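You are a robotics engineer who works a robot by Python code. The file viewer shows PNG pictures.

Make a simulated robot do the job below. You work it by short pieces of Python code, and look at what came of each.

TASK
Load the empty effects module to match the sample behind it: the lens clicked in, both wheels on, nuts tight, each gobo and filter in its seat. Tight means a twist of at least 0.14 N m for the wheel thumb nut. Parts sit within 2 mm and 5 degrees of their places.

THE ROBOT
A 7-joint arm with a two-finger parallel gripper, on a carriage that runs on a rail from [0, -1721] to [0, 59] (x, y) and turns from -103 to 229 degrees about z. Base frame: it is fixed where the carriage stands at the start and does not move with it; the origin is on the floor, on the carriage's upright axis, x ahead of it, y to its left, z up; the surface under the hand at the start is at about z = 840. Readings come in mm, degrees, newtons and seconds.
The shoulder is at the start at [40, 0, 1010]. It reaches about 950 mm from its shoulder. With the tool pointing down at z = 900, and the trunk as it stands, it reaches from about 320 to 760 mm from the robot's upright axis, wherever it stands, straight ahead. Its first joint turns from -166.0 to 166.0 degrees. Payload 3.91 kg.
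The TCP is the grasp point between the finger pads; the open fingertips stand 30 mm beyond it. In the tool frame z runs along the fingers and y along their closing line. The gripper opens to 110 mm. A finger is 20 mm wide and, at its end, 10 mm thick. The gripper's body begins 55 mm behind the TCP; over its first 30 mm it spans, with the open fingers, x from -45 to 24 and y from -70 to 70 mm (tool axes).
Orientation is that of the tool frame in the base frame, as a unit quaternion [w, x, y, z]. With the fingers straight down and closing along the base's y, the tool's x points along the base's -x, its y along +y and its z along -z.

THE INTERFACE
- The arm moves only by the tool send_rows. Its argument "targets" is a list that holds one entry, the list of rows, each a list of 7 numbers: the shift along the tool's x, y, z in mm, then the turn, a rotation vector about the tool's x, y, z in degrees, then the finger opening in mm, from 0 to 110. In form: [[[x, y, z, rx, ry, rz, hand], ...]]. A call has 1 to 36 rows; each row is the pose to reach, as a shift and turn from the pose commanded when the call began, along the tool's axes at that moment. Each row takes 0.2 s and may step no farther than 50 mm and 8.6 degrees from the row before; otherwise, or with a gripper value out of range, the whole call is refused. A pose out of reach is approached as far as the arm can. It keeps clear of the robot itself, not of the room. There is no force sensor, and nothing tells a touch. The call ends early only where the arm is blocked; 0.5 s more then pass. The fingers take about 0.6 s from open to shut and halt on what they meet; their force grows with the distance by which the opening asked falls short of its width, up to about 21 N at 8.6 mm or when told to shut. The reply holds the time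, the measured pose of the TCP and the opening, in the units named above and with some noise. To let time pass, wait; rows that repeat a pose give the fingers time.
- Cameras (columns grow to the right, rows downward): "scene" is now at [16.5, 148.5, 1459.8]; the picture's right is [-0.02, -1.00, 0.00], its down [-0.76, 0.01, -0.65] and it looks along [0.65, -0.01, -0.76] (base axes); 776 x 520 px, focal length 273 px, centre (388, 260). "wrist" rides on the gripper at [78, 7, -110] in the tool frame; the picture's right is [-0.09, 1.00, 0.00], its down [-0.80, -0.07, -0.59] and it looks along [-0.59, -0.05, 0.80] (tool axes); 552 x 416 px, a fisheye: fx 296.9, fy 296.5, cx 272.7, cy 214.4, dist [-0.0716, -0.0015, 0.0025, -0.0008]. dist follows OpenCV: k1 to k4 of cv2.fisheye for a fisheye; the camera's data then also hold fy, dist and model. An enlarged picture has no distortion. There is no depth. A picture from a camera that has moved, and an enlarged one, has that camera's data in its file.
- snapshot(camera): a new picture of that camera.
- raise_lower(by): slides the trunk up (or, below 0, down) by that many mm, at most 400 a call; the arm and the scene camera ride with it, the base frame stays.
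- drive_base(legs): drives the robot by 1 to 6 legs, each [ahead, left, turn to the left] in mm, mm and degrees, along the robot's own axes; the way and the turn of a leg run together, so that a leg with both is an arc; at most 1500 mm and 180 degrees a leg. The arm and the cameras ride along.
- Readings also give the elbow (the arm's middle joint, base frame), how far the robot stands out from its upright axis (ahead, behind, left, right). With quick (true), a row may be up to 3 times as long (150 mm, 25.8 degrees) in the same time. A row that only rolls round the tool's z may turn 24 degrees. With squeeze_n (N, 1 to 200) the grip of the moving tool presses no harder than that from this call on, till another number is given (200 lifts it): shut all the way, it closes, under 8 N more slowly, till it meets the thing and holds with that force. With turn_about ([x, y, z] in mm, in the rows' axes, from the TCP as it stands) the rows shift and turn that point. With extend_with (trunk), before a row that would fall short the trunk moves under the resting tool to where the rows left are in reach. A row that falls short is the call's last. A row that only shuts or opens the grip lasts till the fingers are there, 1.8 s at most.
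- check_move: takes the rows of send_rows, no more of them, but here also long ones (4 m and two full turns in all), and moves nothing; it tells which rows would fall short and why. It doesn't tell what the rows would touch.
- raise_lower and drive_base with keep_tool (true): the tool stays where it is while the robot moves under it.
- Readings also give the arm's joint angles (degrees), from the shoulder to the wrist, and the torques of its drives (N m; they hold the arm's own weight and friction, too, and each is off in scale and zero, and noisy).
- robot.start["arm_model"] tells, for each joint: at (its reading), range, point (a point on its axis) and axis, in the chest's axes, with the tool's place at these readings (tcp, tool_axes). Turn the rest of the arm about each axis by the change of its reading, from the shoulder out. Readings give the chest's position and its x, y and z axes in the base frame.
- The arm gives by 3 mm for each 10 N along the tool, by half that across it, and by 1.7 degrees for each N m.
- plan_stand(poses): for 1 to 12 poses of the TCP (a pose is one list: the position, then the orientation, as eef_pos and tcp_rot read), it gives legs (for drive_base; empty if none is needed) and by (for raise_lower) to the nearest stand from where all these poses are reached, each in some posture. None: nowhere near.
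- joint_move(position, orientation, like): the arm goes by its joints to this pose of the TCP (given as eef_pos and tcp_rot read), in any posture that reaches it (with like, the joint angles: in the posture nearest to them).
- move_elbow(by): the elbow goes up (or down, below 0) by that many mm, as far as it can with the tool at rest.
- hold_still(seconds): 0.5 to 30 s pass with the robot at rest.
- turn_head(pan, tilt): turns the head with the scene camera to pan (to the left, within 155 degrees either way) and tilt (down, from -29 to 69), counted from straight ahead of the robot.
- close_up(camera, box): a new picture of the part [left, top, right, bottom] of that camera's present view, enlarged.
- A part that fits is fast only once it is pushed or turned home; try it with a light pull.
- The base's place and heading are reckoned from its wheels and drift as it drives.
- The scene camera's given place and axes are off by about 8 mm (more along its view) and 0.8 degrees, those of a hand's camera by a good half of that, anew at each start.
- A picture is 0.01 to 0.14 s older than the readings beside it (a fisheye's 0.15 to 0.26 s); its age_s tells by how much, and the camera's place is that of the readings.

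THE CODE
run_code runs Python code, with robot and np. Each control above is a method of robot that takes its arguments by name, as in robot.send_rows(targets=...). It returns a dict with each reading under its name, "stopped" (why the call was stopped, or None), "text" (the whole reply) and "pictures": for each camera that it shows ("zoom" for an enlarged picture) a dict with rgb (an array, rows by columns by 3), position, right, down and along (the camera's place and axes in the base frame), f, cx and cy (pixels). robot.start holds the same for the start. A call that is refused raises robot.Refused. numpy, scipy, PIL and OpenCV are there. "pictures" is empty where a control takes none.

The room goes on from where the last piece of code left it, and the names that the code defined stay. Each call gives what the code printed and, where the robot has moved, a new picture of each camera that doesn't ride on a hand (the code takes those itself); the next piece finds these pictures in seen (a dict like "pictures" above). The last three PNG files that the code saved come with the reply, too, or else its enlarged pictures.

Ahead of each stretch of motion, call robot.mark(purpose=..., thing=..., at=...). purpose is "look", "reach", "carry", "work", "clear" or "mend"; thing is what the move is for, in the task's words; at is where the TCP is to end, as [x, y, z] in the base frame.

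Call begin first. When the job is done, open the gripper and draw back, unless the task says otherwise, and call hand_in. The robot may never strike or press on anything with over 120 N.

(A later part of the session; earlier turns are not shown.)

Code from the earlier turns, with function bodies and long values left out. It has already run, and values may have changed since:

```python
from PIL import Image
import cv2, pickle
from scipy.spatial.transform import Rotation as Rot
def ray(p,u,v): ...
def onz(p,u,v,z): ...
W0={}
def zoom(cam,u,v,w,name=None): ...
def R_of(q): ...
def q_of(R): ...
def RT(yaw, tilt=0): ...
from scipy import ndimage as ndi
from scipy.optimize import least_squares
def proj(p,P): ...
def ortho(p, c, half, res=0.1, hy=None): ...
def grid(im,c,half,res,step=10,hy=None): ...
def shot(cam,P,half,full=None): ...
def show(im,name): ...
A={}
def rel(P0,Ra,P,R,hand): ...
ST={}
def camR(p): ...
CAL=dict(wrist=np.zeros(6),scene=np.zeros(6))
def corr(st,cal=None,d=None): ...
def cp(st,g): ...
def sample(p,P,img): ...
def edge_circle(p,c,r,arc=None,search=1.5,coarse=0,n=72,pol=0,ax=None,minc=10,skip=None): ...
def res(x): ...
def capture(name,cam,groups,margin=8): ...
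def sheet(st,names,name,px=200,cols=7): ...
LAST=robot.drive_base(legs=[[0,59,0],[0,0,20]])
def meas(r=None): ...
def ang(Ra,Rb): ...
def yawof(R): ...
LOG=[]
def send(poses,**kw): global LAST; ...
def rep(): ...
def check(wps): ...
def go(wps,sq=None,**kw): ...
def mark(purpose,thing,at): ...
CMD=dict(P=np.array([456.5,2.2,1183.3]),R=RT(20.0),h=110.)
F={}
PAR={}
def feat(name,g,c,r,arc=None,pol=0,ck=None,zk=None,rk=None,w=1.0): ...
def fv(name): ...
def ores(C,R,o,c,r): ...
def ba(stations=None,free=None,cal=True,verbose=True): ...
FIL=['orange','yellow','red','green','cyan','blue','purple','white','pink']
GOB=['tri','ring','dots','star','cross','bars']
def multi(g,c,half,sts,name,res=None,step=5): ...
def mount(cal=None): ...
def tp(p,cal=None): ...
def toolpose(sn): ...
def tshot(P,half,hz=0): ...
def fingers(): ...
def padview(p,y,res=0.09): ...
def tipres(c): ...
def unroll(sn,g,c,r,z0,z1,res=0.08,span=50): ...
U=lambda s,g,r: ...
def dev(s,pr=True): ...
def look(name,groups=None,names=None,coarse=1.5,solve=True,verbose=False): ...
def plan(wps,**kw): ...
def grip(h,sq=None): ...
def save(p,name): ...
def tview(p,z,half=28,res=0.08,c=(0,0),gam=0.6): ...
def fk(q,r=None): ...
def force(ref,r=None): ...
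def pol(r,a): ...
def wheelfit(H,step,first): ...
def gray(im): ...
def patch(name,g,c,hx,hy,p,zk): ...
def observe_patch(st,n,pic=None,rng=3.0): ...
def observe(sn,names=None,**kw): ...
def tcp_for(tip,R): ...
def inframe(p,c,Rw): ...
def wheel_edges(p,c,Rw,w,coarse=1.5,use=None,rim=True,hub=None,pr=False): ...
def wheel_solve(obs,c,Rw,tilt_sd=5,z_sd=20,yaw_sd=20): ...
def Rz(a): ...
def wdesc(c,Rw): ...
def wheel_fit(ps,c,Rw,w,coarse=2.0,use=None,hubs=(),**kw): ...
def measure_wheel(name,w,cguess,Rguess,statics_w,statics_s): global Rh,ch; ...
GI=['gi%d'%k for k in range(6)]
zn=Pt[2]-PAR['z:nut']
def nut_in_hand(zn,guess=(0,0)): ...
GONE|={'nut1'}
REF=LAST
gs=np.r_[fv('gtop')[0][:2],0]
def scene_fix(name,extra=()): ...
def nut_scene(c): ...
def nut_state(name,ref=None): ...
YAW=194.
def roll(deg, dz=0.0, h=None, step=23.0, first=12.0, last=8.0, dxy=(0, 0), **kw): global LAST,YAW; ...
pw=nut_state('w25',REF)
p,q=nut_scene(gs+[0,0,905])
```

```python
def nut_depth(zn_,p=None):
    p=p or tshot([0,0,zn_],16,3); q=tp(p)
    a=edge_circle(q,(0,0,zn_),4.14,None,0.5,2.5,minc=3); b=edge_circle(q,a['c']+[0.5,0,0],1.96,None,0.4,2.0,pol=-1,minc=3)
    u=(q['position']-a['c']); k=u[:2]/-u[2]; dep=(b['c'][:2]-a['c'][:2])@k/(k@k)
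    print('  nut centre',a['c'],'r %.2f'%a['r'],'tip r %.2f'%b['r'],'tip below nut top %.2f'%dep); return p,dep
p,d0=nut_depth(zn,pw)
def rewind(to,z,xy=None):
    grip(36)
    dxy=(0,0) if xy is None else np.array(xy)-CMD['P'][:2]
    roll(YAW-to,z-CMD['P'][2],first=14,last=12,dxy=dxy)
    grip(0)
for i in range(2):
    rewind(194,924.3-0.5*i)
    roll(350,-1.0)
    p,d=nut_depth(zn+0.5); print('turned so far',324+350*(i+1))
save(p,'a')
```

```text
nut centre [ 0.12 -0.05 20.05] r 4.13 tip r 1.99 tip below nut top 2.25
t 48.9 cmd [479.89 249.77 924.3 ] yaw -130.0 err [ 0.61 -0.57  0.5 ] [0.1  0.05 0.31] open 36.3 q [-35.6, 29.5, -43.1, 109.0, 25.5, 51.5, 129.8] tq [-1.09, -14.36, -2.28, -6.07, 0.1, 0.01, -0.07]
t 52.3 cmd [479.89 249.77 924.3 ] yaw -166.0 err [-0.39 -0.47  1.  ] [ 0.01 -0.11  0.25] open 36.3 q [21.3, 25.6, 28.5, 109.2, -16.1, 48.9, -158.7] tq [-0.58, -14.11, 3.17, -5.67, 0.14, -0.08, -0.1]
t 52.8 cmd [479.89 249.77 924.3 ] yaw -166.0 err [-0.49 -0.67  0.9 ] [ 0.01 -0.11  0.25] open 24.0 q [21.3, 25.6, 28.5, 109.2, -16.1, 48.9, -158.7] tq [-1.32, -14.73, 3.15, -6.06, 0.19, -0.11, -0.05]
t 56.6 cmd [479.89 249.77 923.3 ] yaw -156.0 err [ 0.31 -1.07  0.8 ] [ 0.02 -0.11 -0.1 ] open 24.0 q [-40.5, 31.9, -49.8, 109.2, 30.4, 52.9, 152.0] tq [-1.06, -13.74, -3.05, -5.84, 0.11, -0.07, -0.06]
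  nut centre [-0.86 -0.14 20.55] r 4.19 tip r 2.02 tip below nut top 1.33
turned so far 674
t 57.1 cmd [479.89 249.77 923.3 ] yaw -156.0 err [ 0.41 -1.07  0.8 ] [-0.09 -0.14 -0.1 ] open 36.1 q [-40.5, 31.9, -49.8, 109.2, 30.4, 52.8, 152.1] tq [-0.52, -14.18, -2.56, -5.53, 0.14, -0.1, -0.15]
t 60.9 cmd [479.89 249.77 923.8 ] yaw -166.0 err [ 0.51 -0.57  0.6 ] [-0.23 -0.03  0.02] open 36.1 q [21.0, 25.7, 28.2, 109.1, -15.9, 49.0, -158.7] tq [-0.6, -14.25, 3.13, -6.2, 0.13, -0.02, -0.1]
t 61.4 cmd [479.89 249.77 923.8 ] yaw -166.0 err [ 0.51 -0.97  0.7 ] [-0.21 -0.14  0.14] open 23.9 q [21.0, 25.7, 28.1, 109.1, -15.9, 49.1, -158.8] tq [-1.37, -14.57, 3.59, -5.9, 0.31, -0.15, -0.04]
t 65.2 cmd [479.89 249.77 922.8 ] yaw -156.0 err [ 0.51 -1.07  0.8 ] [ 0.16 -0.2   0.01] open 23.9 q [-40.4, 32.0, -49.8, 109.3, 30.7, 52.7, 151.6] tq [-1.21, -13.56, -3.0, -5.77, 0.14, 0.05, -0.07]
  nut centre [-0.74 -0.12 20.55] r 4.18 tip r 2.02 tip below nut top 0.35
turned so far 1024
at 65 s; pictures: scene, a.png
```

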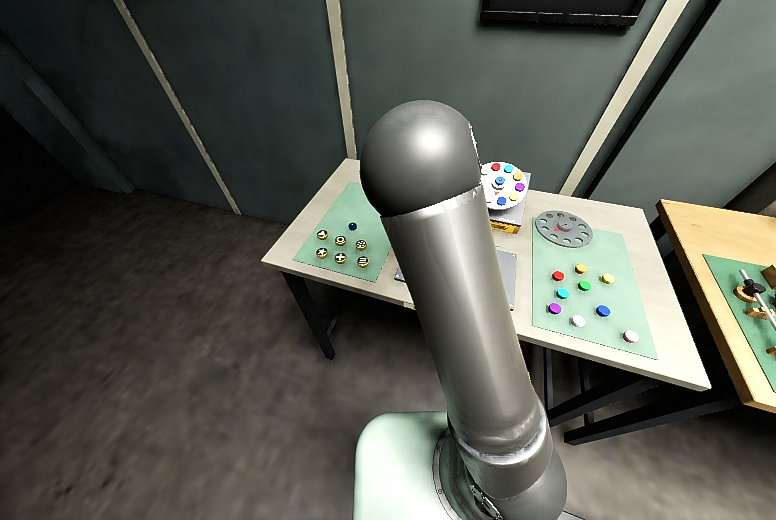

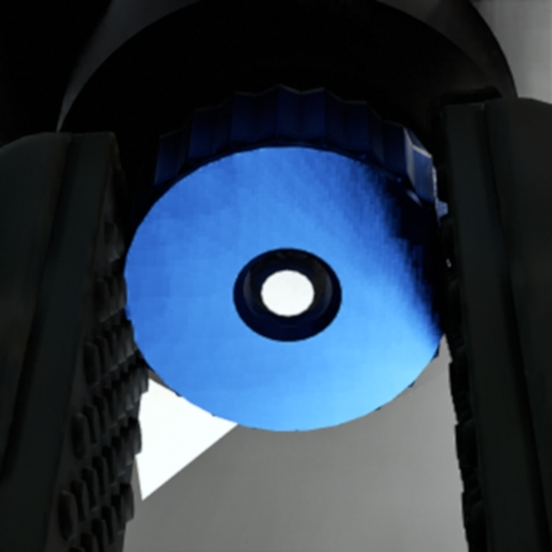

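```python
def rewind(to,z,sq=None):
    grip(36)
    roll(YAW-to,z-CMD['P'][2],first=14,last=12)
    grip(0,sq)
rewind(194,923.3,12)
roll(350,-1.0)
p,d=nut_depth(zn+0.5); save(p,'a')
print([l[1]['joint torques'][6] for l in LOG[-14:]])
```

```text
t 65.8 cmd [479.89 249.77 922.8 ] yaw -156.0 err [ 0.51 -1.07  0.8 ] [ 0.16 -0.2   0.01] open 35.7 q [-40.4, 32.0, -49.8, 109.3, 30.7, 52.7, 151.7] tq [-0.62, -14.02, -2.58, -5.58, 0.13, -0.09, -0.15]
t 69.7 cmd [479.89 249.77 923.3 ] yaw -166.0 err [ 0.61 -1.07  0.9 ] [0.21 0.14 0.36] open 35.7 q [21.0, 25.8, 27.9, 109.0, -15.4, 49.0, -159.5] tq [-0.71, -14.37, 3.15, -5.74, 0.2, -0.17, -0.09]
t 71.0 cmd [479.89 249.77 923.3 ] yaw -166.0 err [ 0.61 -0.97  0.8 ] [0.   0.   0.14] open 24.5 q [20.7, 25.7, 27.7, 109.1, -15.6, 48.9, -158.9] tq [-0.17, -14.68, 2.98, -5.74, 0.07, -0.13, -0.12]
t 74.8 cmd [479.89 249.77 922.3 ] yaw -156.0 err [ 0.31 -0.97  0.8 ] [-0.22 -0.05 -0.1 ] open 24.4 q [-40.0, 31.8, -49.1, 109.2, 30.0, 52.7, 152.4] tq [-0.78, -13.73, -2.36, -5.82, 0.31, 0.12, -0.09]
  nut centre [-0.43 -0.07 20.55] r 4.16 tip r 2.03 tip below nut top -0.61
[-0.15, -0.1, -0.07, -0.1, -0.05, -0.06, -0.15, -0.1, -0.04, -0.07, -0.15, -0.09, -0.12, -0.09]
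at 75 s; pictures: scene, a.png
```

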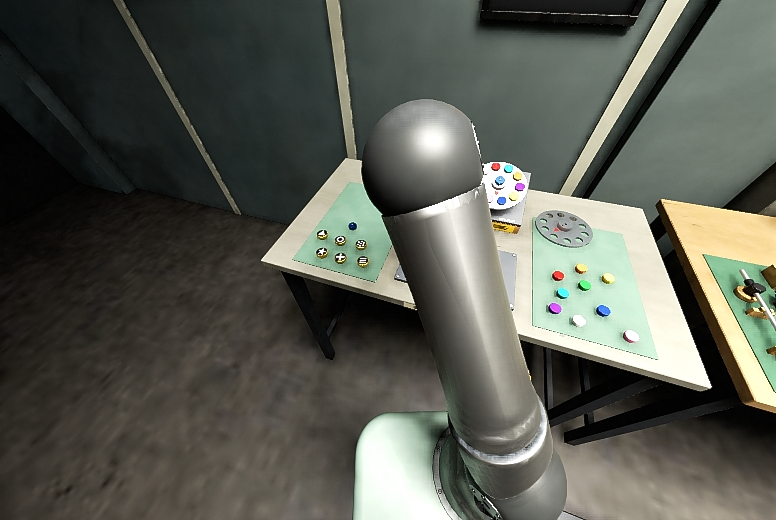

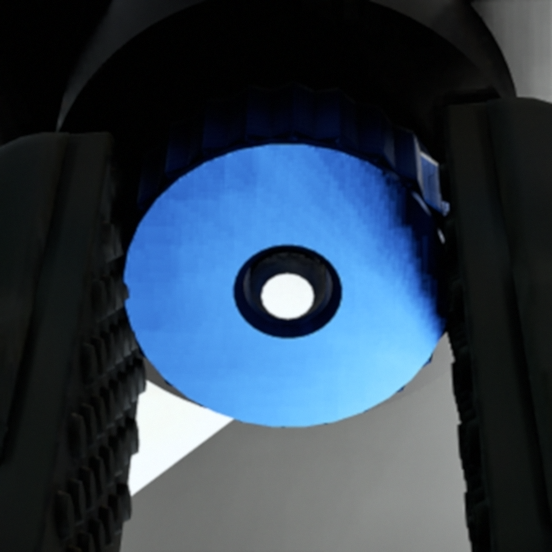

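```python
T0=-0.097
rewind(194,922.8,12)
tot=0
for d in [150,50,50,50,50]:
    roll(d,-d/360,first=14,last=10); tot+=d
    p,dd=nut_depth(zn+0.5); tq=LAST['joint torques'][6]-T0; print('total',tot,'twist %.2f'%tq)
    if abs(tq)>0.1: break
save(p,'a')
```

```text
t 75.3 cmd [479.89 249.77 922.3 ] yaw -156.0 err [ 0.21 -0.77  0.8 ] [-0.22 -0.05 -0.1 ] open 36.3 q [-40.0, 31.8, -49.1, 109.2, 29.9, 52.7, 152.5] tq [-0.48, -14.08, -2.51, -5.63, 0.13, -0.1, -0.16]
t 79.1 cmd [479.89 249.77 922.8 ] yaw -166.0 err [ 0.31 -0.77  0.6 ] [-0.1  -0.13  0.25] open 36.3 q [21.5, 25.9, 28.8, 109.1, -16.4, 48.9, -158.3] tq [-0.96, -14.14, 3.36, -6.16, 0.06, 0.02, -0.13]
t 80.4 cmd [479.89 249.77 922.8 ] yaw -166.0 err [ 0.41 -0.97  0.5 ] [-0.21 -0.14  0.36] open 24.7 q [21.5, 25.9, 28.8, 109.1, -16.4, 49.0, -158.4] tq [-0.71, -14.61, 3.26, -5.83, 0.19, -0.12, -0.1]
t 82.4 cmd [479.89 249.77 922.38] yaw 44.0 err [ 0.31 -0.97  0.72] [0.   0.   0.16] open 24.5 q [-5.3, 23.4, -4.5, 109.2, 2.5, 47.4, -24.7] tq [-0.32, -14.99, 0.71, -5.83, 0.14, -0.05, 0.01]
  nut centre [-0.73 -0.08 20.55] r 4.07 tip r 2.01 tip below nut top -0.50
total 150 twist 0.11
at 82 s; pictures: scene, a.png
```

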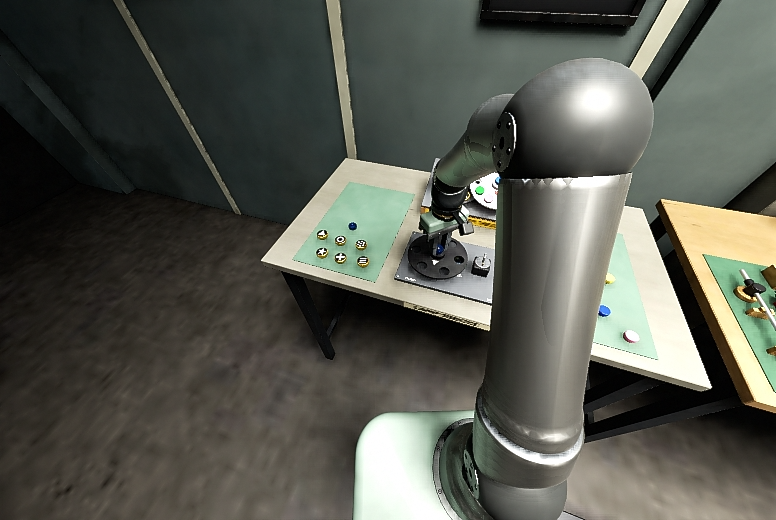

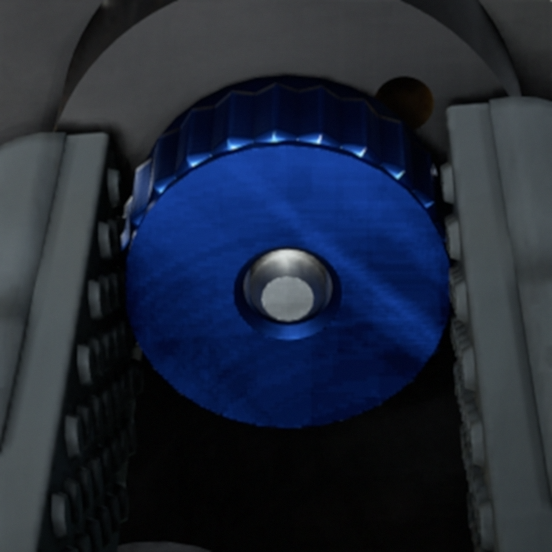

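```python
def knurl(p,zn_,c=(-0.5,0)):
    a=np.radians(np.linspace(-60,60,600)); zs=np.arange(zn_-3,zn_+13,0.08); Z_,A_=np.meshgrid(zs,a,indexing='ij')
    uv=proj(tp(p),np.stack([c[0]+12.8*np.cos(A_),c[1]+12.8*np.sin(A_),Z_],-1)).astype(np.float32)
    im=cv2.remap(p['rgb'],uv[...,0],uv[...,1],cv2.INTER_CUBIC); im=(255*(im/255.)**0.5).astype(np.uint8)
    for d in range(-60,61,15): u=int((d+60)*5); cv2.line(im,(u,0),(u,15),(255,0,255),1)
    return im
K=[knurl(p,zn+.5)]
roll(20,0,first=8,last=6); print('twist %.2f'%(LAST['joint torques'][6]-T0))
p,dd=nut_depth(zn+0.5); K.append(knurl(p,zn+.5)); show(np.vstack(K),'b'); save(p,'a')
```

```text
t 83.4 cmd [479.89 249.77 922.38] yaw 24.0 err [ 0.11 -1.07  0.72] [ 0.11  0.02 -0.1 ] open 24.4 q [-8.7, 23.6, -8.6, 109.2, 4.7, 47.5, -6.4] tq [-0.92, -14.59, 0.27, -6.63, 0.3, -0.18, 0.07]
twist 0.17
  nut centre [-0.11 -0.07 20.55] r 4.07 tip r 2.01 tip below nut top -0.47
at 83 s; pictures: scene, b.png, a.png
```

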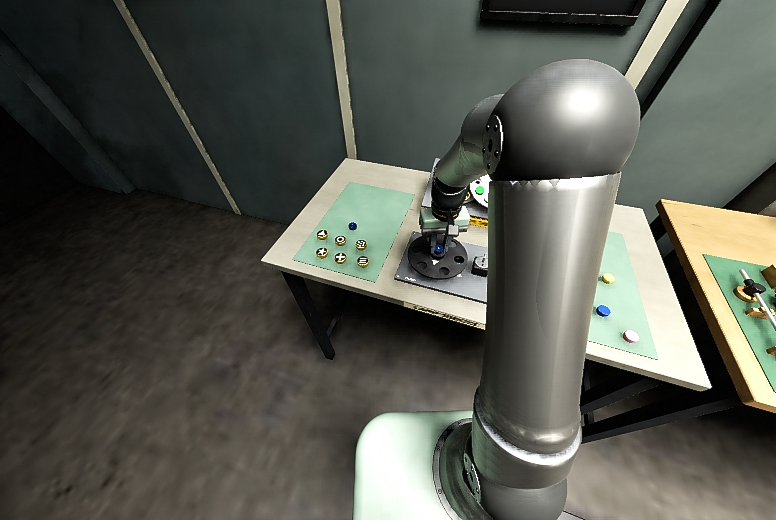

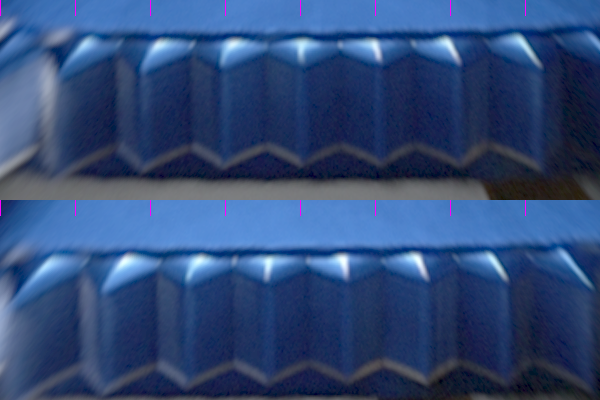

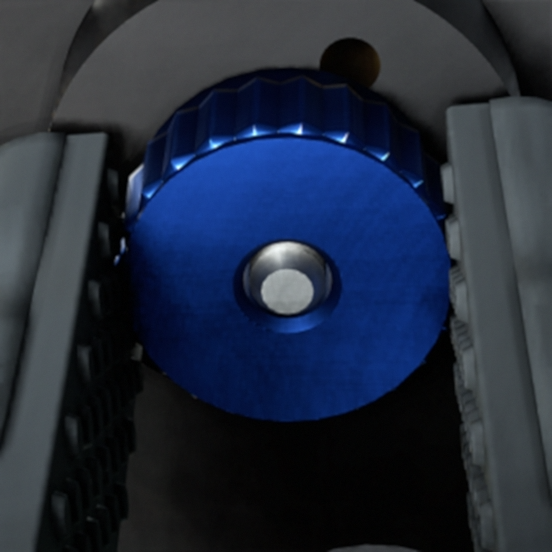

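```python
grip(0,200)
roll(34,0,first=8,last=6); print('twist %.2f'%(LAST['joint torques'][6]-T0))
p,dd=nut_depth(zn+0.5); K.append(knurl(p,zn+.5)); show(np.vstack(K),'b'); save(p,'a')
```

```text
t 83.8 cmd [479.89 249.77 922.38] yaw 24.0 err [ 0.11 -1.07  0.72] [ 0.11  0.02 -0.1 ] open 24.2 q [-8.7, 23.6, -8.6, 109.2, 4.7, 47.5, -6.4] tq [-0.9, -15.06, 0.48, -6.01, 0.07, -0.1, -0.08]
t 84.9 cmd [479.89 249.77 922.38] yaw -10.0 err [ 0.31 -1.07  0.82] [-0.01 -0.11  0.24] open 24.1 q [-14.5, 24.1, -15.7, 109.2, 8.5, 47.7, 24.1] tq [-1.01, -14.62, -0.23, -6.0, 0.29, -0.02, 0.03]
twist 0.13
  nut centre [-0.07 -0.07 20.55] r 4.15 tip r 2.00 tip below nut top -0.82
at 85 s; pictures: scene, b.png, a.png
```

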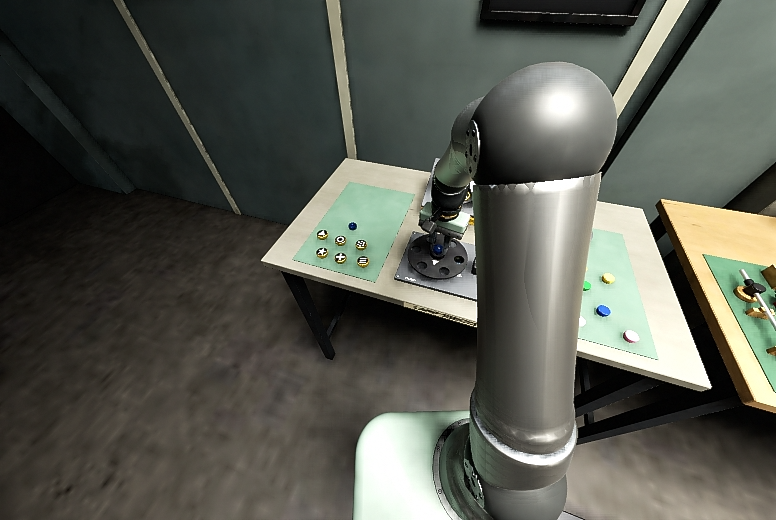

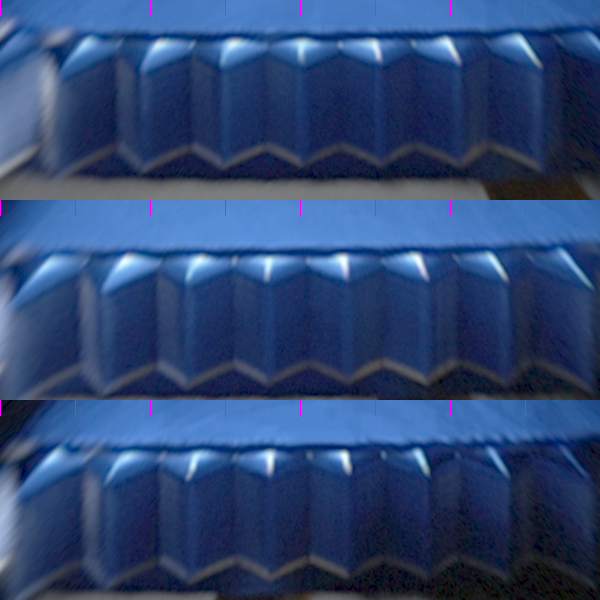

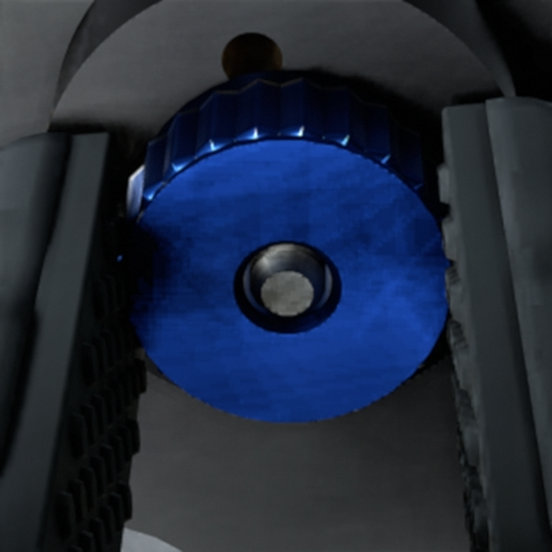

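```python
import glob,os
fs=sorted(glob.glob('*_zoom.png'),key=lambda f:int(f.split('_')[0]))[-7:]; print(fs)
def nut_top(p,zn_=20.55):
    q=tp(p); e=edge_circle(q,(0,0,zn_),12.55,(-50,50),0.6,2.0,minc=2)
    im=ortho(q,e['c'],12,0.06).astype(np.float32).sum(-1); hp=np.log(cv2.GaussianBlur(im,(0,0),2)+5)-np.log(cv2.GaussianBlur(im,(0,0),14)+5)
    return hp
NP=[]
for f_ in fs[-4:]:
    q=dict(p); q['rgb']=np.array(Image.open(f_).convert('RGB')); NP.append(q)
def polar(hp):
    a=np.radians(np.arange(0,360,0.5)); r=np.arange(5.2,11,0.06)/0.06; c=(hp.shape[0]-1)/2
    P=ndi.map_coordinates(hp,[c-r[:,None]*np.cos(a),c-r[:,None]*np.sin(a)],order=1); P-=P.mean(1,keepdims=True); return np.clip(P,-.05,.05)
def relrot(a,b):
    A_,B_=polar(a),polar(b); c=np.fft.irfft((np.fft.rfft(B_)*np.conj(np.fft.rfft(A_))).sum(0))/np.sqrt((A_**2).sum()*(B_**2).sum())
    k=np.argsort(-c); top=[k[0]]+[j for j in k if min(abs(j-k[0]),720-abs(j-k[0]))>10][:1]
    return [(float((j/2+180)%360-180),round(float(c[j]),2)) for j in top]
HP=[nut_top(q) for q in NP]
for i in range(3): print(relrot(HP[i],HP[i+1]))
show(np.hstack([np.clip(128+h*1800,0,255).astype(np.uint8) for h in HP]),'a')
```

```text
[]
Traceback (most recent call last):
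  File "code55", line 19, in <module>
    for i in range(3): print(relrot(HP[i],HP[i+1]))
                                    ~~^^^
IndexError: list index out of range
at 85 s; pictures: none, as the robot has not moved
```

```python
pA=p; hA=nut_top(pA)
roll(22,0,first=8,last=7); print('twist %.2f'%(LAST['joint torques'][6]-T0))
p,dd=nut_depth(zn+0.5); K.append(knurl(p,zn+.5)); hB=nut_top(p); print(relrot(hA,hB))
show(np.vstack(K[-2:]),'b'); show(np.hstack([np.clip(128+h*1800,0,255).astype(np.uint8) for h in (hA,hB)]),'a')
```

```text
t 85.9 cmd [479.89 249.77 922.38] yaw -32.0 err [ 0.71 -1.37  0.82] [-0.14 -0.08 -0.05] open 24.1 q [-18.3, 24.6, -20.4, 109.2, 11.0, 48.0, 44.2] tq [-1.61, -15.15, 0.14, -5.49, 0.44, 0.09, 0.02]
twist 0.12
  nut centre [ 0.15 -0.11 20.55] r 4.04 tip r 2.00 tip below nut top -0.46
[(-59.0, 0.12), (-43.0, 0.11)]
at 86 s; pictures: scene, b.png, a.png
```

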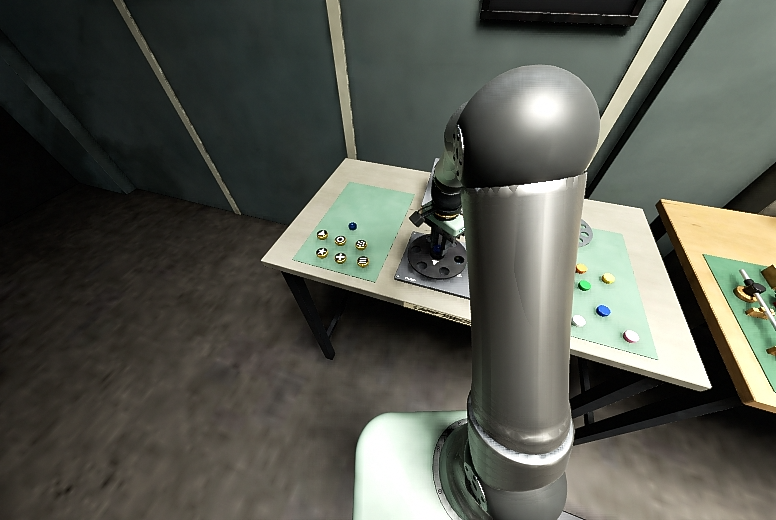

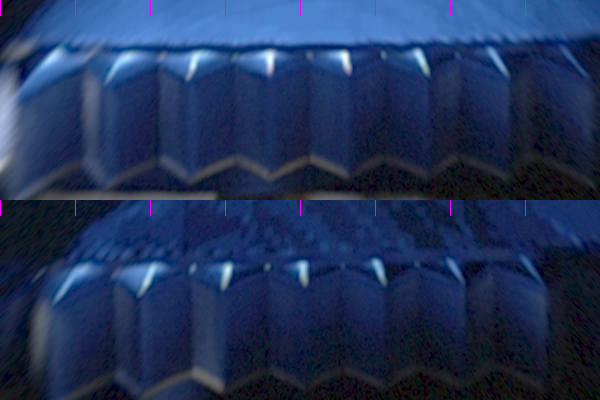

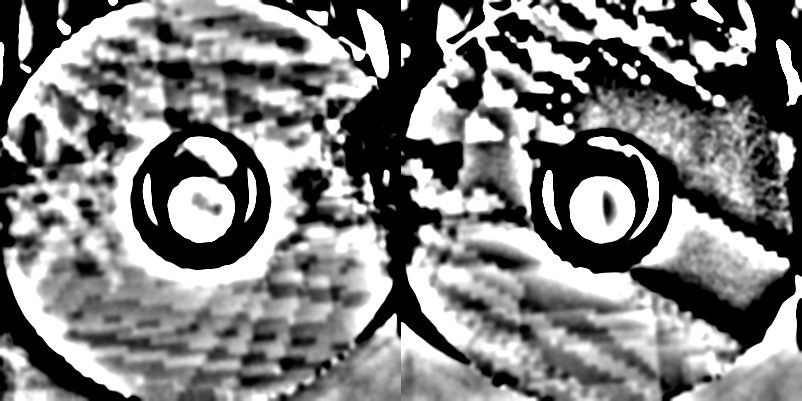

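```python
roll(1.5,0,first=0.5,last=0.5,step=0.5); print('twist %.2f'%(LAST['joint torques'][6]-T0))
r=robot.hold_still(seconds=0.5); print(r['joint torques'][6]-T0,r['joint angles'][6]); LAST=r
```

```text
t 86.6 cmd [479.89 249.77 922.38] yaw -33.5 err [ 0.51 -1.27  0.82] [-0.14 -0.08  0.37] open 24.1 q [-18.6, 24.6, -20.7, 109.2, 11.1, 48.1, 45.4] tq [-1.28, -14.56, -0.32, -6.0, 0.43, -0.06, 0.07]
twist 0.17
0.107 45.4
at 87 s; pictures: scene
```

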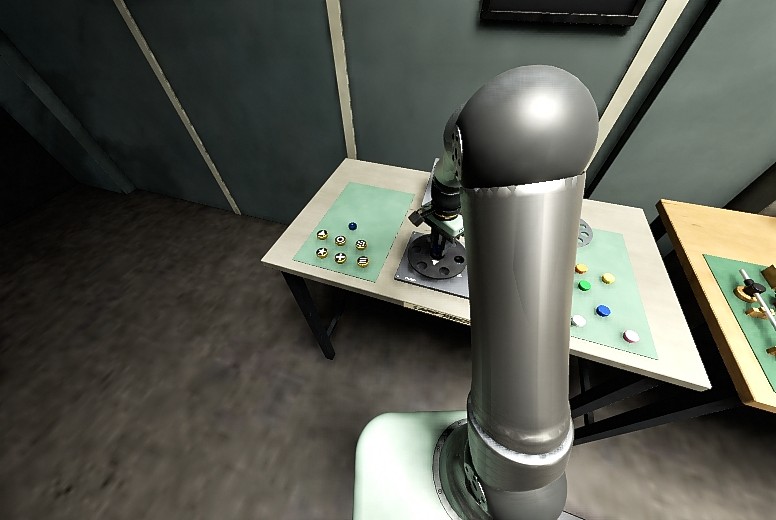

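```python
def yawcheck(name):
    st=capture(name,'wrist',GI+['cs','tL','tG','tC']+GOB); st['cmd']=(CMD['P'].copy(),CMD['R'])
    for co in (2.0,0.6):
        o=observe(name,GI+['ctop','cfl','tG','tC']+GOB,coarse=co,search=0.5); ba([name],free=[],cal=False,verbose=False)
    e,w,t=dev(name,False); print(name,len(o),'yaw dev %.3f'%w[2],e,w[:2])
yawcheck('y0'); p0,_=nut_depth(zn+0.5); K.append(knurl(p0,zn+.5))
for i in range(3):
    LAST=robot.hold_still(seconds=0.5); print('twist %.2f'%(LAST['joint torques'][6]-T0),LAST['joint angles'][6])
yawcheck('y1'); p1,_=nut_depth(zn+0.5); K.append(knurl(p1,zn+.5))
show(np.vstack(K[-3:]),'b')
print(np.array([l[1]['joint torques'][6] for l in LOG[:-7]]).mean(),np.array([l[1]['joint torques'][6] for l in LOG[:-7]]).std())
```

```text
y0 5 yaw dev 0.329 [ 0.25 -1.38 -0.03] [-0.28 -0.15]
  nut centre [ 0.18 -0.04 20.55] r 4.03 tip r 1.99 tip below nut top -0.45
twist 0.08 45.5
twist 0.06 45.5
twist 0.09 45.6
y1 5 yaw dev 0.232 [ 0.25 -1.31  0.03] [-0.39 -0.08]
  nut centre [ 0.17 -0.06 20.55] r 4.02 tip r 1.99 tip below nut top -0.44
-0.1056818181818182 0.030406169176121843
at 89 s; pictures: scene, b.png
```

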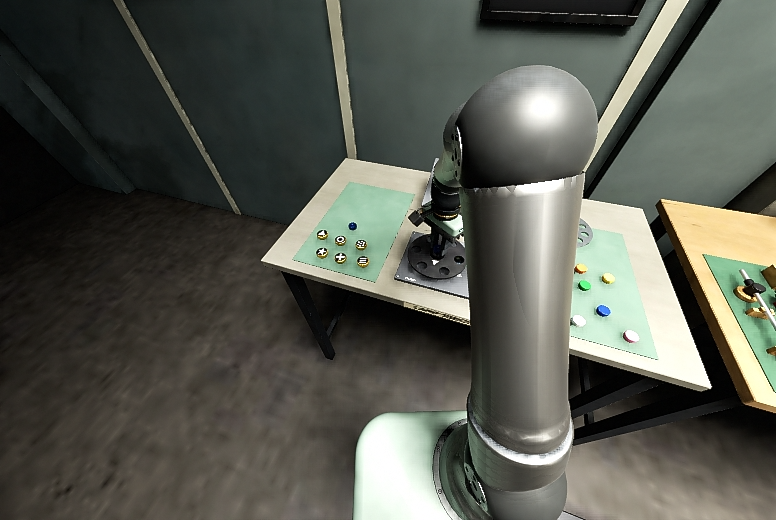

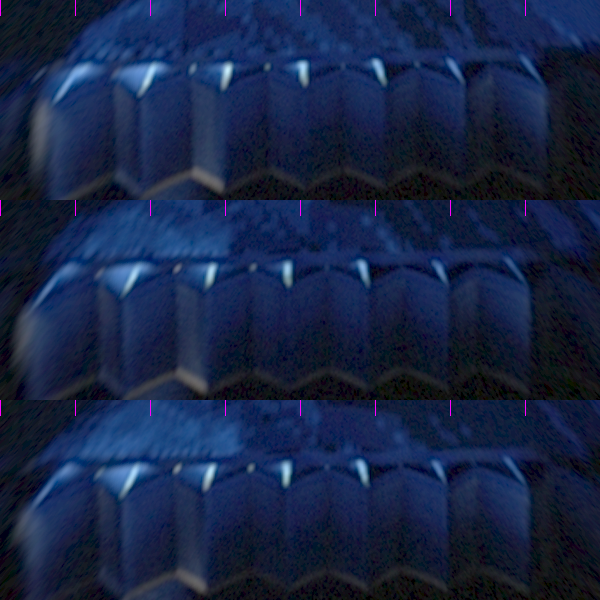

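```python
T0=-0.106
for i in range(2):
    roll(1.2,0,first=0.2,last=0.2,step=0.2); print('twist %.2f'%(LAST['joint torques'][6]-T0)); yawcheck('y%d'%(2+i))
```

```text
t 89.9 cmd [479.89 249.77 922.38] yaw -34.7 err [ 0.71 -1.37  0.82] [0.   0.   0.51] open 24.1 q [-18.5, 24.8, -20.8, 109.0, 11.5, 48.4, 45.8] tq [-0.89, -14.67, -0.53, -5.98, 0.27, -0.04, 0.09]
twist 0.20
y2 5 yaw dev 0.785 [ 0.43 -1.47  0.  ] [-0.04  0.22]
t 91.3 cmd [479.89 249.77 922.38] yaw -35.9 err [ 0.61 -1.37  0.82] [0.07 0.22 0.62] open 24.1 q [-18.7, 24.8, -21.0, 109.0, 11.7, 48.5, 47.0] tq [-1.1, -14.69, -0.67, -5.86, 0.36, -0.12, 0.1]
twist 0.21
y3 5 yaw dev 0.717 [ 0.34 -1.46  0.  ] [-0.05  0.17]
at 91 s; pictures: scene, 946_zoom.png, 947_zoom.png, 948_zoom.png
```

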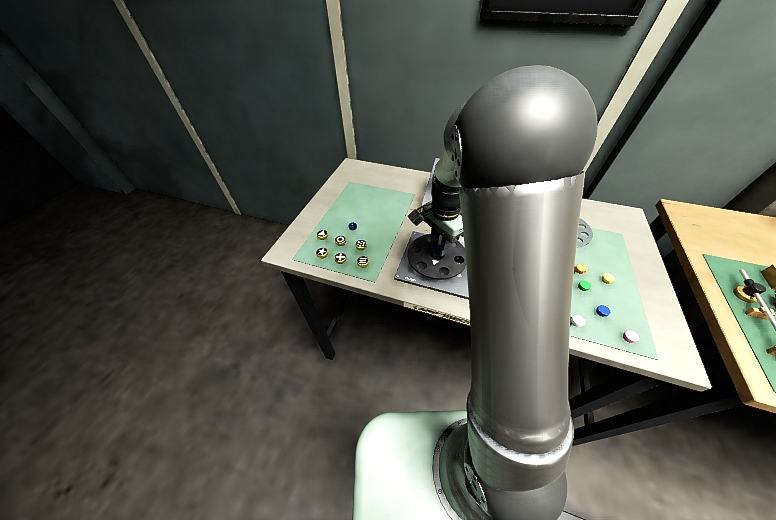

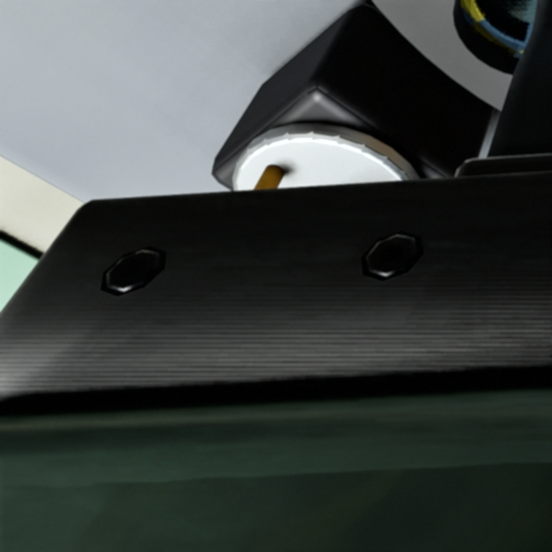

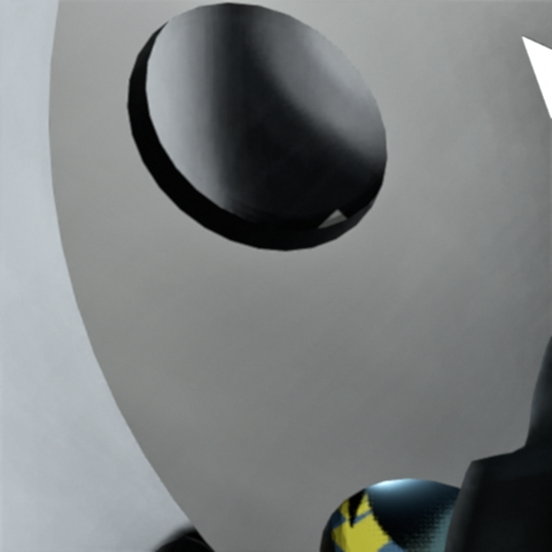

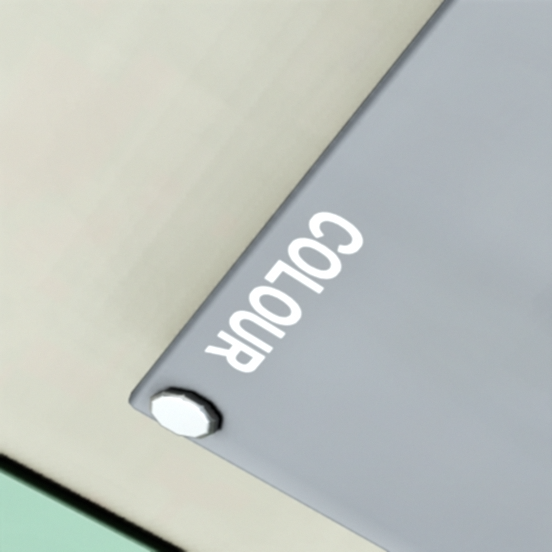

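```python
for k in ['y0','y1','y2','y3','w25']: ST.pop(k,None)
ST['s0']['pics']['sg']=A['sg']; ST['s0']['pics']['sc']=A['sc']; ST['w0']['pics']['smp']=W0['sample']
ps=cp(ST['s0'],'smp')
SP={'tri':(0,(325,289)),'star':(2,(326,122)),'dots':(3,(216,124)),'bars':(4,(156,209)),'cross':(5,(210,294))}
def rs(x):
    R=Rot.from_rotvec(x[3:],degrees=True).as_matrix()@Rz(180)
    return np.concatenate([proj(ps,x[:3]+R@pol(60,30+60*k))-uv for k,uv in SP.values()])
f=least_squares(rs,[770,250,930,0,-20,0]); print(f.x,f.fun)
cS_,RS_=f.x[:3],Rot.from_rotvec(f.x[3:],degrees=True).as_matrix()
q=inframe(ps,cS_,RS_)
show(grid(ortho(q,(0,-60,0),100,0.22,160),(0,-60),100,0.22,20,160),'a')
NS=dict(tri=3,star=5,cross=4,dots=6,bars=2)
def gobo_angle(q,c,name):
    im=ortho(q,c,14,0.07).astype(np.float32).min(-1); n=im.shape[0]; o=(n-1)/2
    x=(o-np.arange(n))[:,None]*0.07+0*im; y=(o-np.arange(n))[None,:]*0.07+0*im; r=np.hypot(x,y); m=r<13.3
    lo,hi=np.percentile(im[m],[10,90]); b=(im>(lo+hi)/2)&m
    if name=='ring': return 0.
    if name=='bars':
        gx,gy=np.gradient(cv2.GaussianBlur(b.astype(np.float32),(0,0),4)); z=(gx+1j*gy); z4=(z**4/(abs(z)**2+1e-9)).sum(); z2=(z**2).sum()
        a=np.degrees(np.angle(z4))/4; a2=np.degrees(np.angle(z2))/2
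        return a+90*np.round((a2-a)/90)
    z=(x+1j*y)[b]; z=z-z.mean(); N_=NS[name]; return float(np.degrees(np.angle((z**N_/abs(z)**(N_-2)).sum()))/N_)
for g,(k,uv) in SP.items():
    e=edge_circle(q,Rz(180)@pol(60,30+60*k),14.7,None,0.7,1.5,pol=1)
    print(g,'sample %.1f'%gobo_angle(q,e['c'],g),'loose',[round(gobo_angle(cp(ST[s],g),fv(g)[0],g),1) for s in ['s0','w2','w3','w5','w19','w21','s21'] if g in ST[s]['obs']])
```

```text
[735.35 247.49 953.95  -0.65 -21.31  -0.22] [ 0.05  0.79  0.21 -0.68 -0.49  0.72  0.37 -0.02 -0.14 -0.81]
tri sample -0.4 loose [4.9, 4.9, 4.9]
star sample -0.0 loose [2.1, 2.1, 2.1, 2.1, 2.1, 2.1]
dots sample 0.1 loose [5.5, 5.5, 5.5, 5.5, 5.5]
bars sample -0.1 loose [np.float32(14.5), np.float32(14.3), np.float32(14.5), np.float32(14.1), np.float32(14.4), np.float32(14.4)]
cross sample -0.1 loose [17.0, 17.1, 17.1, 17.2, 17.1, 17.1, 17.0]
at 91 s; pictures: a.png
```

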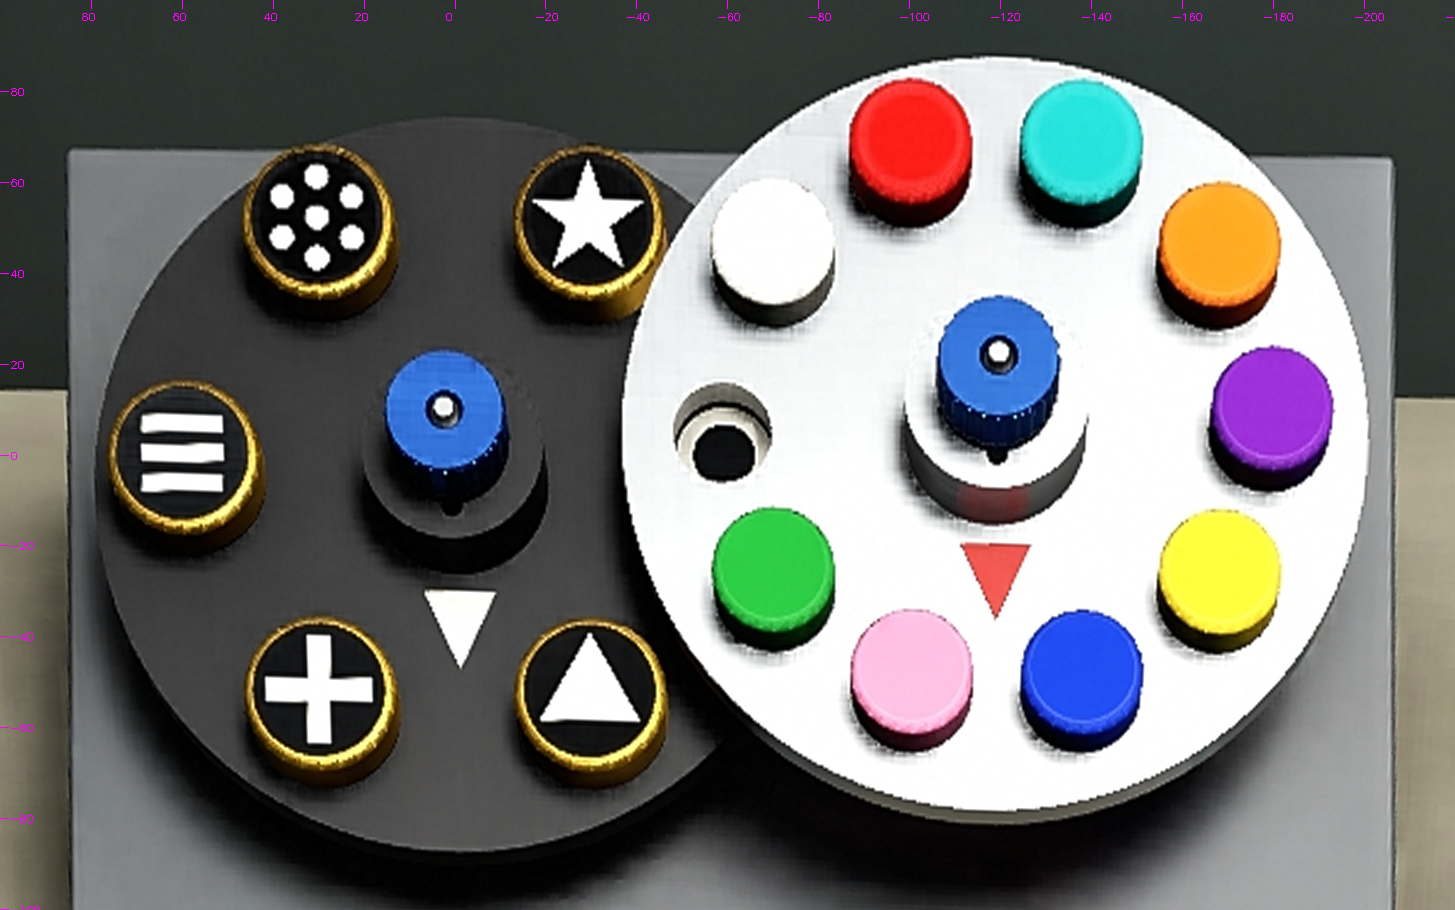

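```python
lib7=r'''
OFF=np.array([-0.2,-1.3,0.0])
def locate(name,groups,names,coarse=2.0):
    groups=[g for g in groups if g not in GONE]; names=[n for n in names if n not in GONE and F[n]['g'] in groups]
    st=capture(name,'wrist',groups); st['cmd']=(CMD['P'].copy(),CMD['R'])
    # start from the commanded pose plus the usual offset
    c,r=mount(); Cw=CMD['P']+OFF+CMD['R']@c; Rw=CMD['R']@r; R=camR(st['full']); st['R']=R
    e=np.r_[R.T@(Cw-st['full']['position']),Rot.from_matrix(R.T@Rw).as_rotvec(degrees=True)]-CAL['wrist']
    st['d']=e/2; st['d0']=e/2; st['sig']=np.array([.7,.7,.7,.15,.15,.15])
    for co in (coarse,0.6):
        st['obs']={}; o=observe(name,names,coarse=co,search=0.55)
        if not o: print('nothing seen'); return st
        ba([name],free=[],cal=False,verbose=False)
    C,R=corr(st); rs={n:float(np.sqrt(np.mean(ores(C,R,o,*fv(n))**2))) for n,o in st['obs'].items()}
    bad=[n for n in rs if rs[n]>0.28]
    if bad and len(bad)<len(rs):
        for n in bad: st['obs'].pop(n)
        ba([name],free=[],cal=False,verbose=False)
    print({n:round(v,2) for n,v in rs.items()}); dev(name); return st
def part_edge(p,g,c,coarse=3):
    if g in GOB: return edge_circle(p,c,PAR['r:gob'],None,0.55,coarse,pol=1)
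    return edge_circle(p,c,PAR['r:fil'],(-75,75),0.55,coarse)
def approach(g,yaw,via,h,zt=900):
    global n_st
    c=fv(g)[0]; R=RT(yaw); P=np.r_[c[:2]-OFF[:2],zt]
    mark('reach',LABEL[g],np.r_[c[:2],879])
    go(via+[(P+[0,0,42],R,h),(P,R,h)],blend=38,vend=3)
    n_st+=1; name='w%d'%n_st; grp=(GOB+['nut2']) if g in GOB else FIL
    st=locate(name,grp,grp); e=part_edge(cp(st,g),g,c,4)
    if e is None or e['sd']>0.15 or e['frac']<0.6 or np.linalg.norm(e['c']-c)>1.5: save(st['full'],'w'); raise RuntimeError('part not where expected %s'%(e and (e['c'],e['sd'],e['frac']),))
    ss=scene_fix('sn'); es=part_edge(cp(ss,g),g,c,3) if g in ss['pics'] else None; del ST['sn']
    print(g,'seen at',e['c'],'scene',None if es is None else (es['c'],round(es['sd'],2),round(es['frac'],2)))
    return name,e['c']
def take(g,name,c,zg,width):
    global HAND
    eT=dev(name,False)[2]
    go([(np.r_[c[:2]-eT[:2],zg],CMD['R'],CMD['h'])],vend=3); grip(0)
    if abs(LAST['opening']-width)>1.5: raise RuntimeError('odd grip')
    zt=zg+eT[2]*0.5-c[2]; p=tshot([0,0,zt],20,3); GONE.add(g)
    # the known radius gives the depth
    e=part_edge(tp(p),g,(0,0,zt),2.5); print('in hand',e['c'],'r %.2f sd %.2f frac %.2f'%(e['r'],e['sd'],e['frac']))
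    HAND=dict(g=g,c=e['c'],p=p,yaw=yawof(CMD['R']))
    if g in GOB:
        q=inframe(tp(p),e['c'],CMD['R'].T); HAND['a']=gobo_angle(q,np.zeros(3),g); print('pattern angle %.1f'%HAND['a'])
LABEL={g:g+' filter' for g in FIL}; LABEL.update(tri='triangle gobo',ring='ring gobo',dots='dots gobo',star='star gobo',cross='cross gobo',bars='bars gobo')
n_st=30
'''
exec(lib7)
mark('clear','thumb nut',CMD['P']+[0,0,35])
grip(44)
name,c=approach('ring',20,[(CMD['P']+[0,0,38],RT(-34),44)],44)
save(ST[name]['full'],'w')
```

```text
t 91.9 cmd [479.89 249.77 922.38] yaw -35.9 err [ 0.61 -1.37  0.82] [-0.07  0.14  0.01] open 43.9 q [-18.8, 24.8, -21.2, 109.0, 11.8, 48.5, 47.4] tq [-1.04, -14.65, -0.48, -5.94, 0.19, -0.03, -0.08]
t 95.0 cmd [464.67 541.15 900.  ] yaw 20.0 err [ 0.33 -0.45  0.5 ] [ 0.    0.   -0.08] open 43.9 q [-31.0, 46.2, -5.7, 73.0, 4.6, 61.0, 24.8] tq [-0.72, -21.78, 0.5, -7.16, 0.16, -0.08, -0.11]
{'ring': 0.04, 'dots': 0.04, 'star': 0.04, 'cross': 0.03, 'bars': 0.05}
w31 vision-cmd [-0.67 -1.09  1.04] [-0.06 -0.11  0.  ] tip [-0.62 -1.12  1.04] | reading-cmd [ 0.33 -0.45  0.5 ]
ring seen at [464.48 539.85 857.52] scene (array([464.47, 539.82, 857.52]), np.float64(0.07), np.float64(0.89))
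at 95 s; pictures: scene, w.png
```

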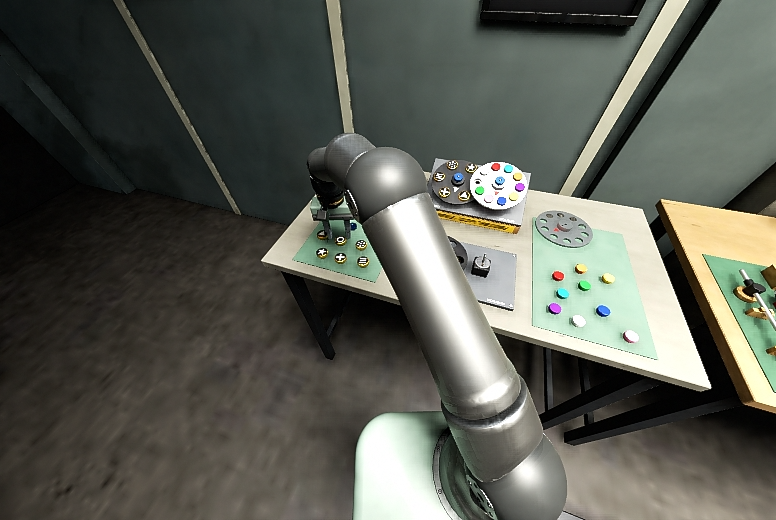

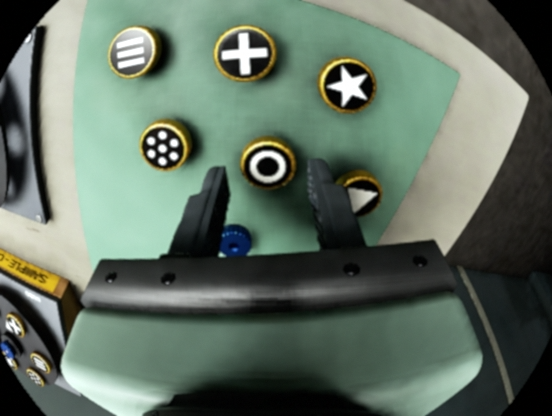

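```python
lib8=r'''
def take(g,name,c,zg,width):
    global HAND,n_st
    eT=dev(name,False)[2]
    go([(np.r_[c[:2]-eT[:2],zg],CMD['R'],CMD['h'])],vend=3); grip(0)
    if abs(LAST['opening']-width)>1.5: raise RuntimeError('odd grip')
    n_st+=1; nm='w%d'%n_st; grp=(GOB+['nut2']) if g in GOB else FIL
    st=locate(nm,grp,[n for n in grp if n!=g]); zt=zg-c[2]
    if len(st['obs'])>=2: zt=0.3*zt+0.7*(toolpose(nm)[0][2]-c[2])
    p=tshot([0,0,zt],20,3); GONE.add(g)
    e=part_edge(tp(p),g,(0,0,zt),2.5); print('in hand',e['c'],'r %.2f sd %.2f frac %.2f'%(e['r'],e['sd'],e['frac']))
    HAND=dict(g=g,c=e['c'],p=p,r=e['r'],yaw=yawof(CMD['R']),a=0.)
    if g in GOB:
        q=inframe(tp(p),e['c'],CMD['R'].T); HAND['a']=float(gobo_angle(q,np.zeros(3),g)); print('pattern angle %.1f'%HAND['a'])
def carry(seat,yaw,ztravel,height,gap=6,via=None):
    global n_st
    g=HAND['g']; s=fv(seat)[0]; R=RT(yaw); P=s-R@HAND['c']-OFF; P[2]=s[2]+gap+height+HAND['c'][2]
    mark('carry',LABEL[g],np.r_[P[:2],s[2]+10+HAND['c'][2]])
    go([(np.r_[CMD['P'][:2],ztravel-8],CMD['R'],0)]+(via or [])+[(np.r_[P[:2],ztravel+8],R,0),(P,R,0)],blend=26,vend=2.5)
    return hover(seat)
def hover(seat):
    global n_st
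    g=HAND['g']; s=fv(seat)[0]
    n_st+=1; nm='w%d'%n_st; ref=REFS(); st=locate(nm,sorted({F[n]['g'] for n in ref}),[n for n in ref if n!=seat])
    p=tshot([0,0,HAND['c'][2]],20,3); e=part_edge(tp(p),g,HAND['c'],1.5); Pt,Rt=toolpose(nm); top=Pt+Rt@e['c']
    print('in hand',e['c'],'r %.2f'%e['r'],'part top',top,'seat',s,'miss',top[:2]-s[:2])
    return nm,top
'''
exec(lib8)
def REFS(): return [n for n in GI+['ctop','cfl','tG','tC']+[k for k in F if k.startswith('in_')] if n not in GONE]
take('ring',name,c,879.3,32.2)
name,top=carry('gi1',20,950,16)
save(ST[name]['full'],'w'); save(tshot([5,0,35],35,8),'a')
ss=scene_fix('s32',GI); print(list(ss['obs']))
```

```text
t 95.9 cmd [465.1  540.97 879.3 ] yaw 20.0 err [ 0.5  -1.27  0.2 ] [ 0.    0.   -0.08] open 43.9 q [-30.9, 47.8, -5.6, 73.7, 4.7, 58.7, 24.7] tq [-0.71, -21.73, 0.54, -6.93, 0.15, -0.1, -0.13]
t 96.5 cmd [465.1  540.97 879.3 ] yaw 20.0 err [ 0.5  -1.27  0.3 ] [ 0.    0.   -0.08] open 32.6 q [-30.9, 47.8, -5.6, 73.7, 4.7, 58.7, 24.7] tq [-0.85, -21.63, 0.45, -6.99, 0.12, -0.01, -0.1]
{'dots': 0.04, 'star': 0.03, 'cross': 0.02, 'bars': 0.06}
w32 vision-cmd [-0.54 -0.48 -1.42] [-0.04 -0.1  -0.02] tip [-0.49 -0.5  -1.42] | reading-cmd [ 0.5  -1.27  0.3 ]
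in hand [-0.07 -0.11 20.78] r 14.82 sd 0.04 frac 1.00
pattern angle 0.0
t 100.2 cmd [479.02 189.5  919.29] yaw 20.0 err [-0.92 -0.3   0.41] [ 0.    0.   -0.08] open 32.6 q [-3.4, 21.6, -10.4, 113.3, 5.2, 45.4, -9.9] tq [-0.42, -13.92, 0.49, -6.21, 0.22, 0.0, -0.15]
{'gi0': 0.02, 'gi4': 0.05, 'gi5': 0.04, 'ctop': 0.05, 'cfl': 0.13, 'tG': 0.02}
w33 vision-cmd [-0.38 -0.95 -0.03] [-0.15 -0.08 -0.07] tip [-0.34 -1.02 -0.03] | reading-cmd [-0.92 -0.3   0.41]
in hand [-0.08 -0.12 20.78] r 14.82 part top [478.79 188.42 898.48] seat [478.93 188.12 876.51] miss [-0.14  0.3 ]
['ctop', 'cfl', 'tri', 'dots', 'star', 'cross', 'bars', 'pink', 'gi0', 'gi3', 'gi4', 'gi5', 'tG']
at 100 s; pictures: scene, w.png, a.png
```

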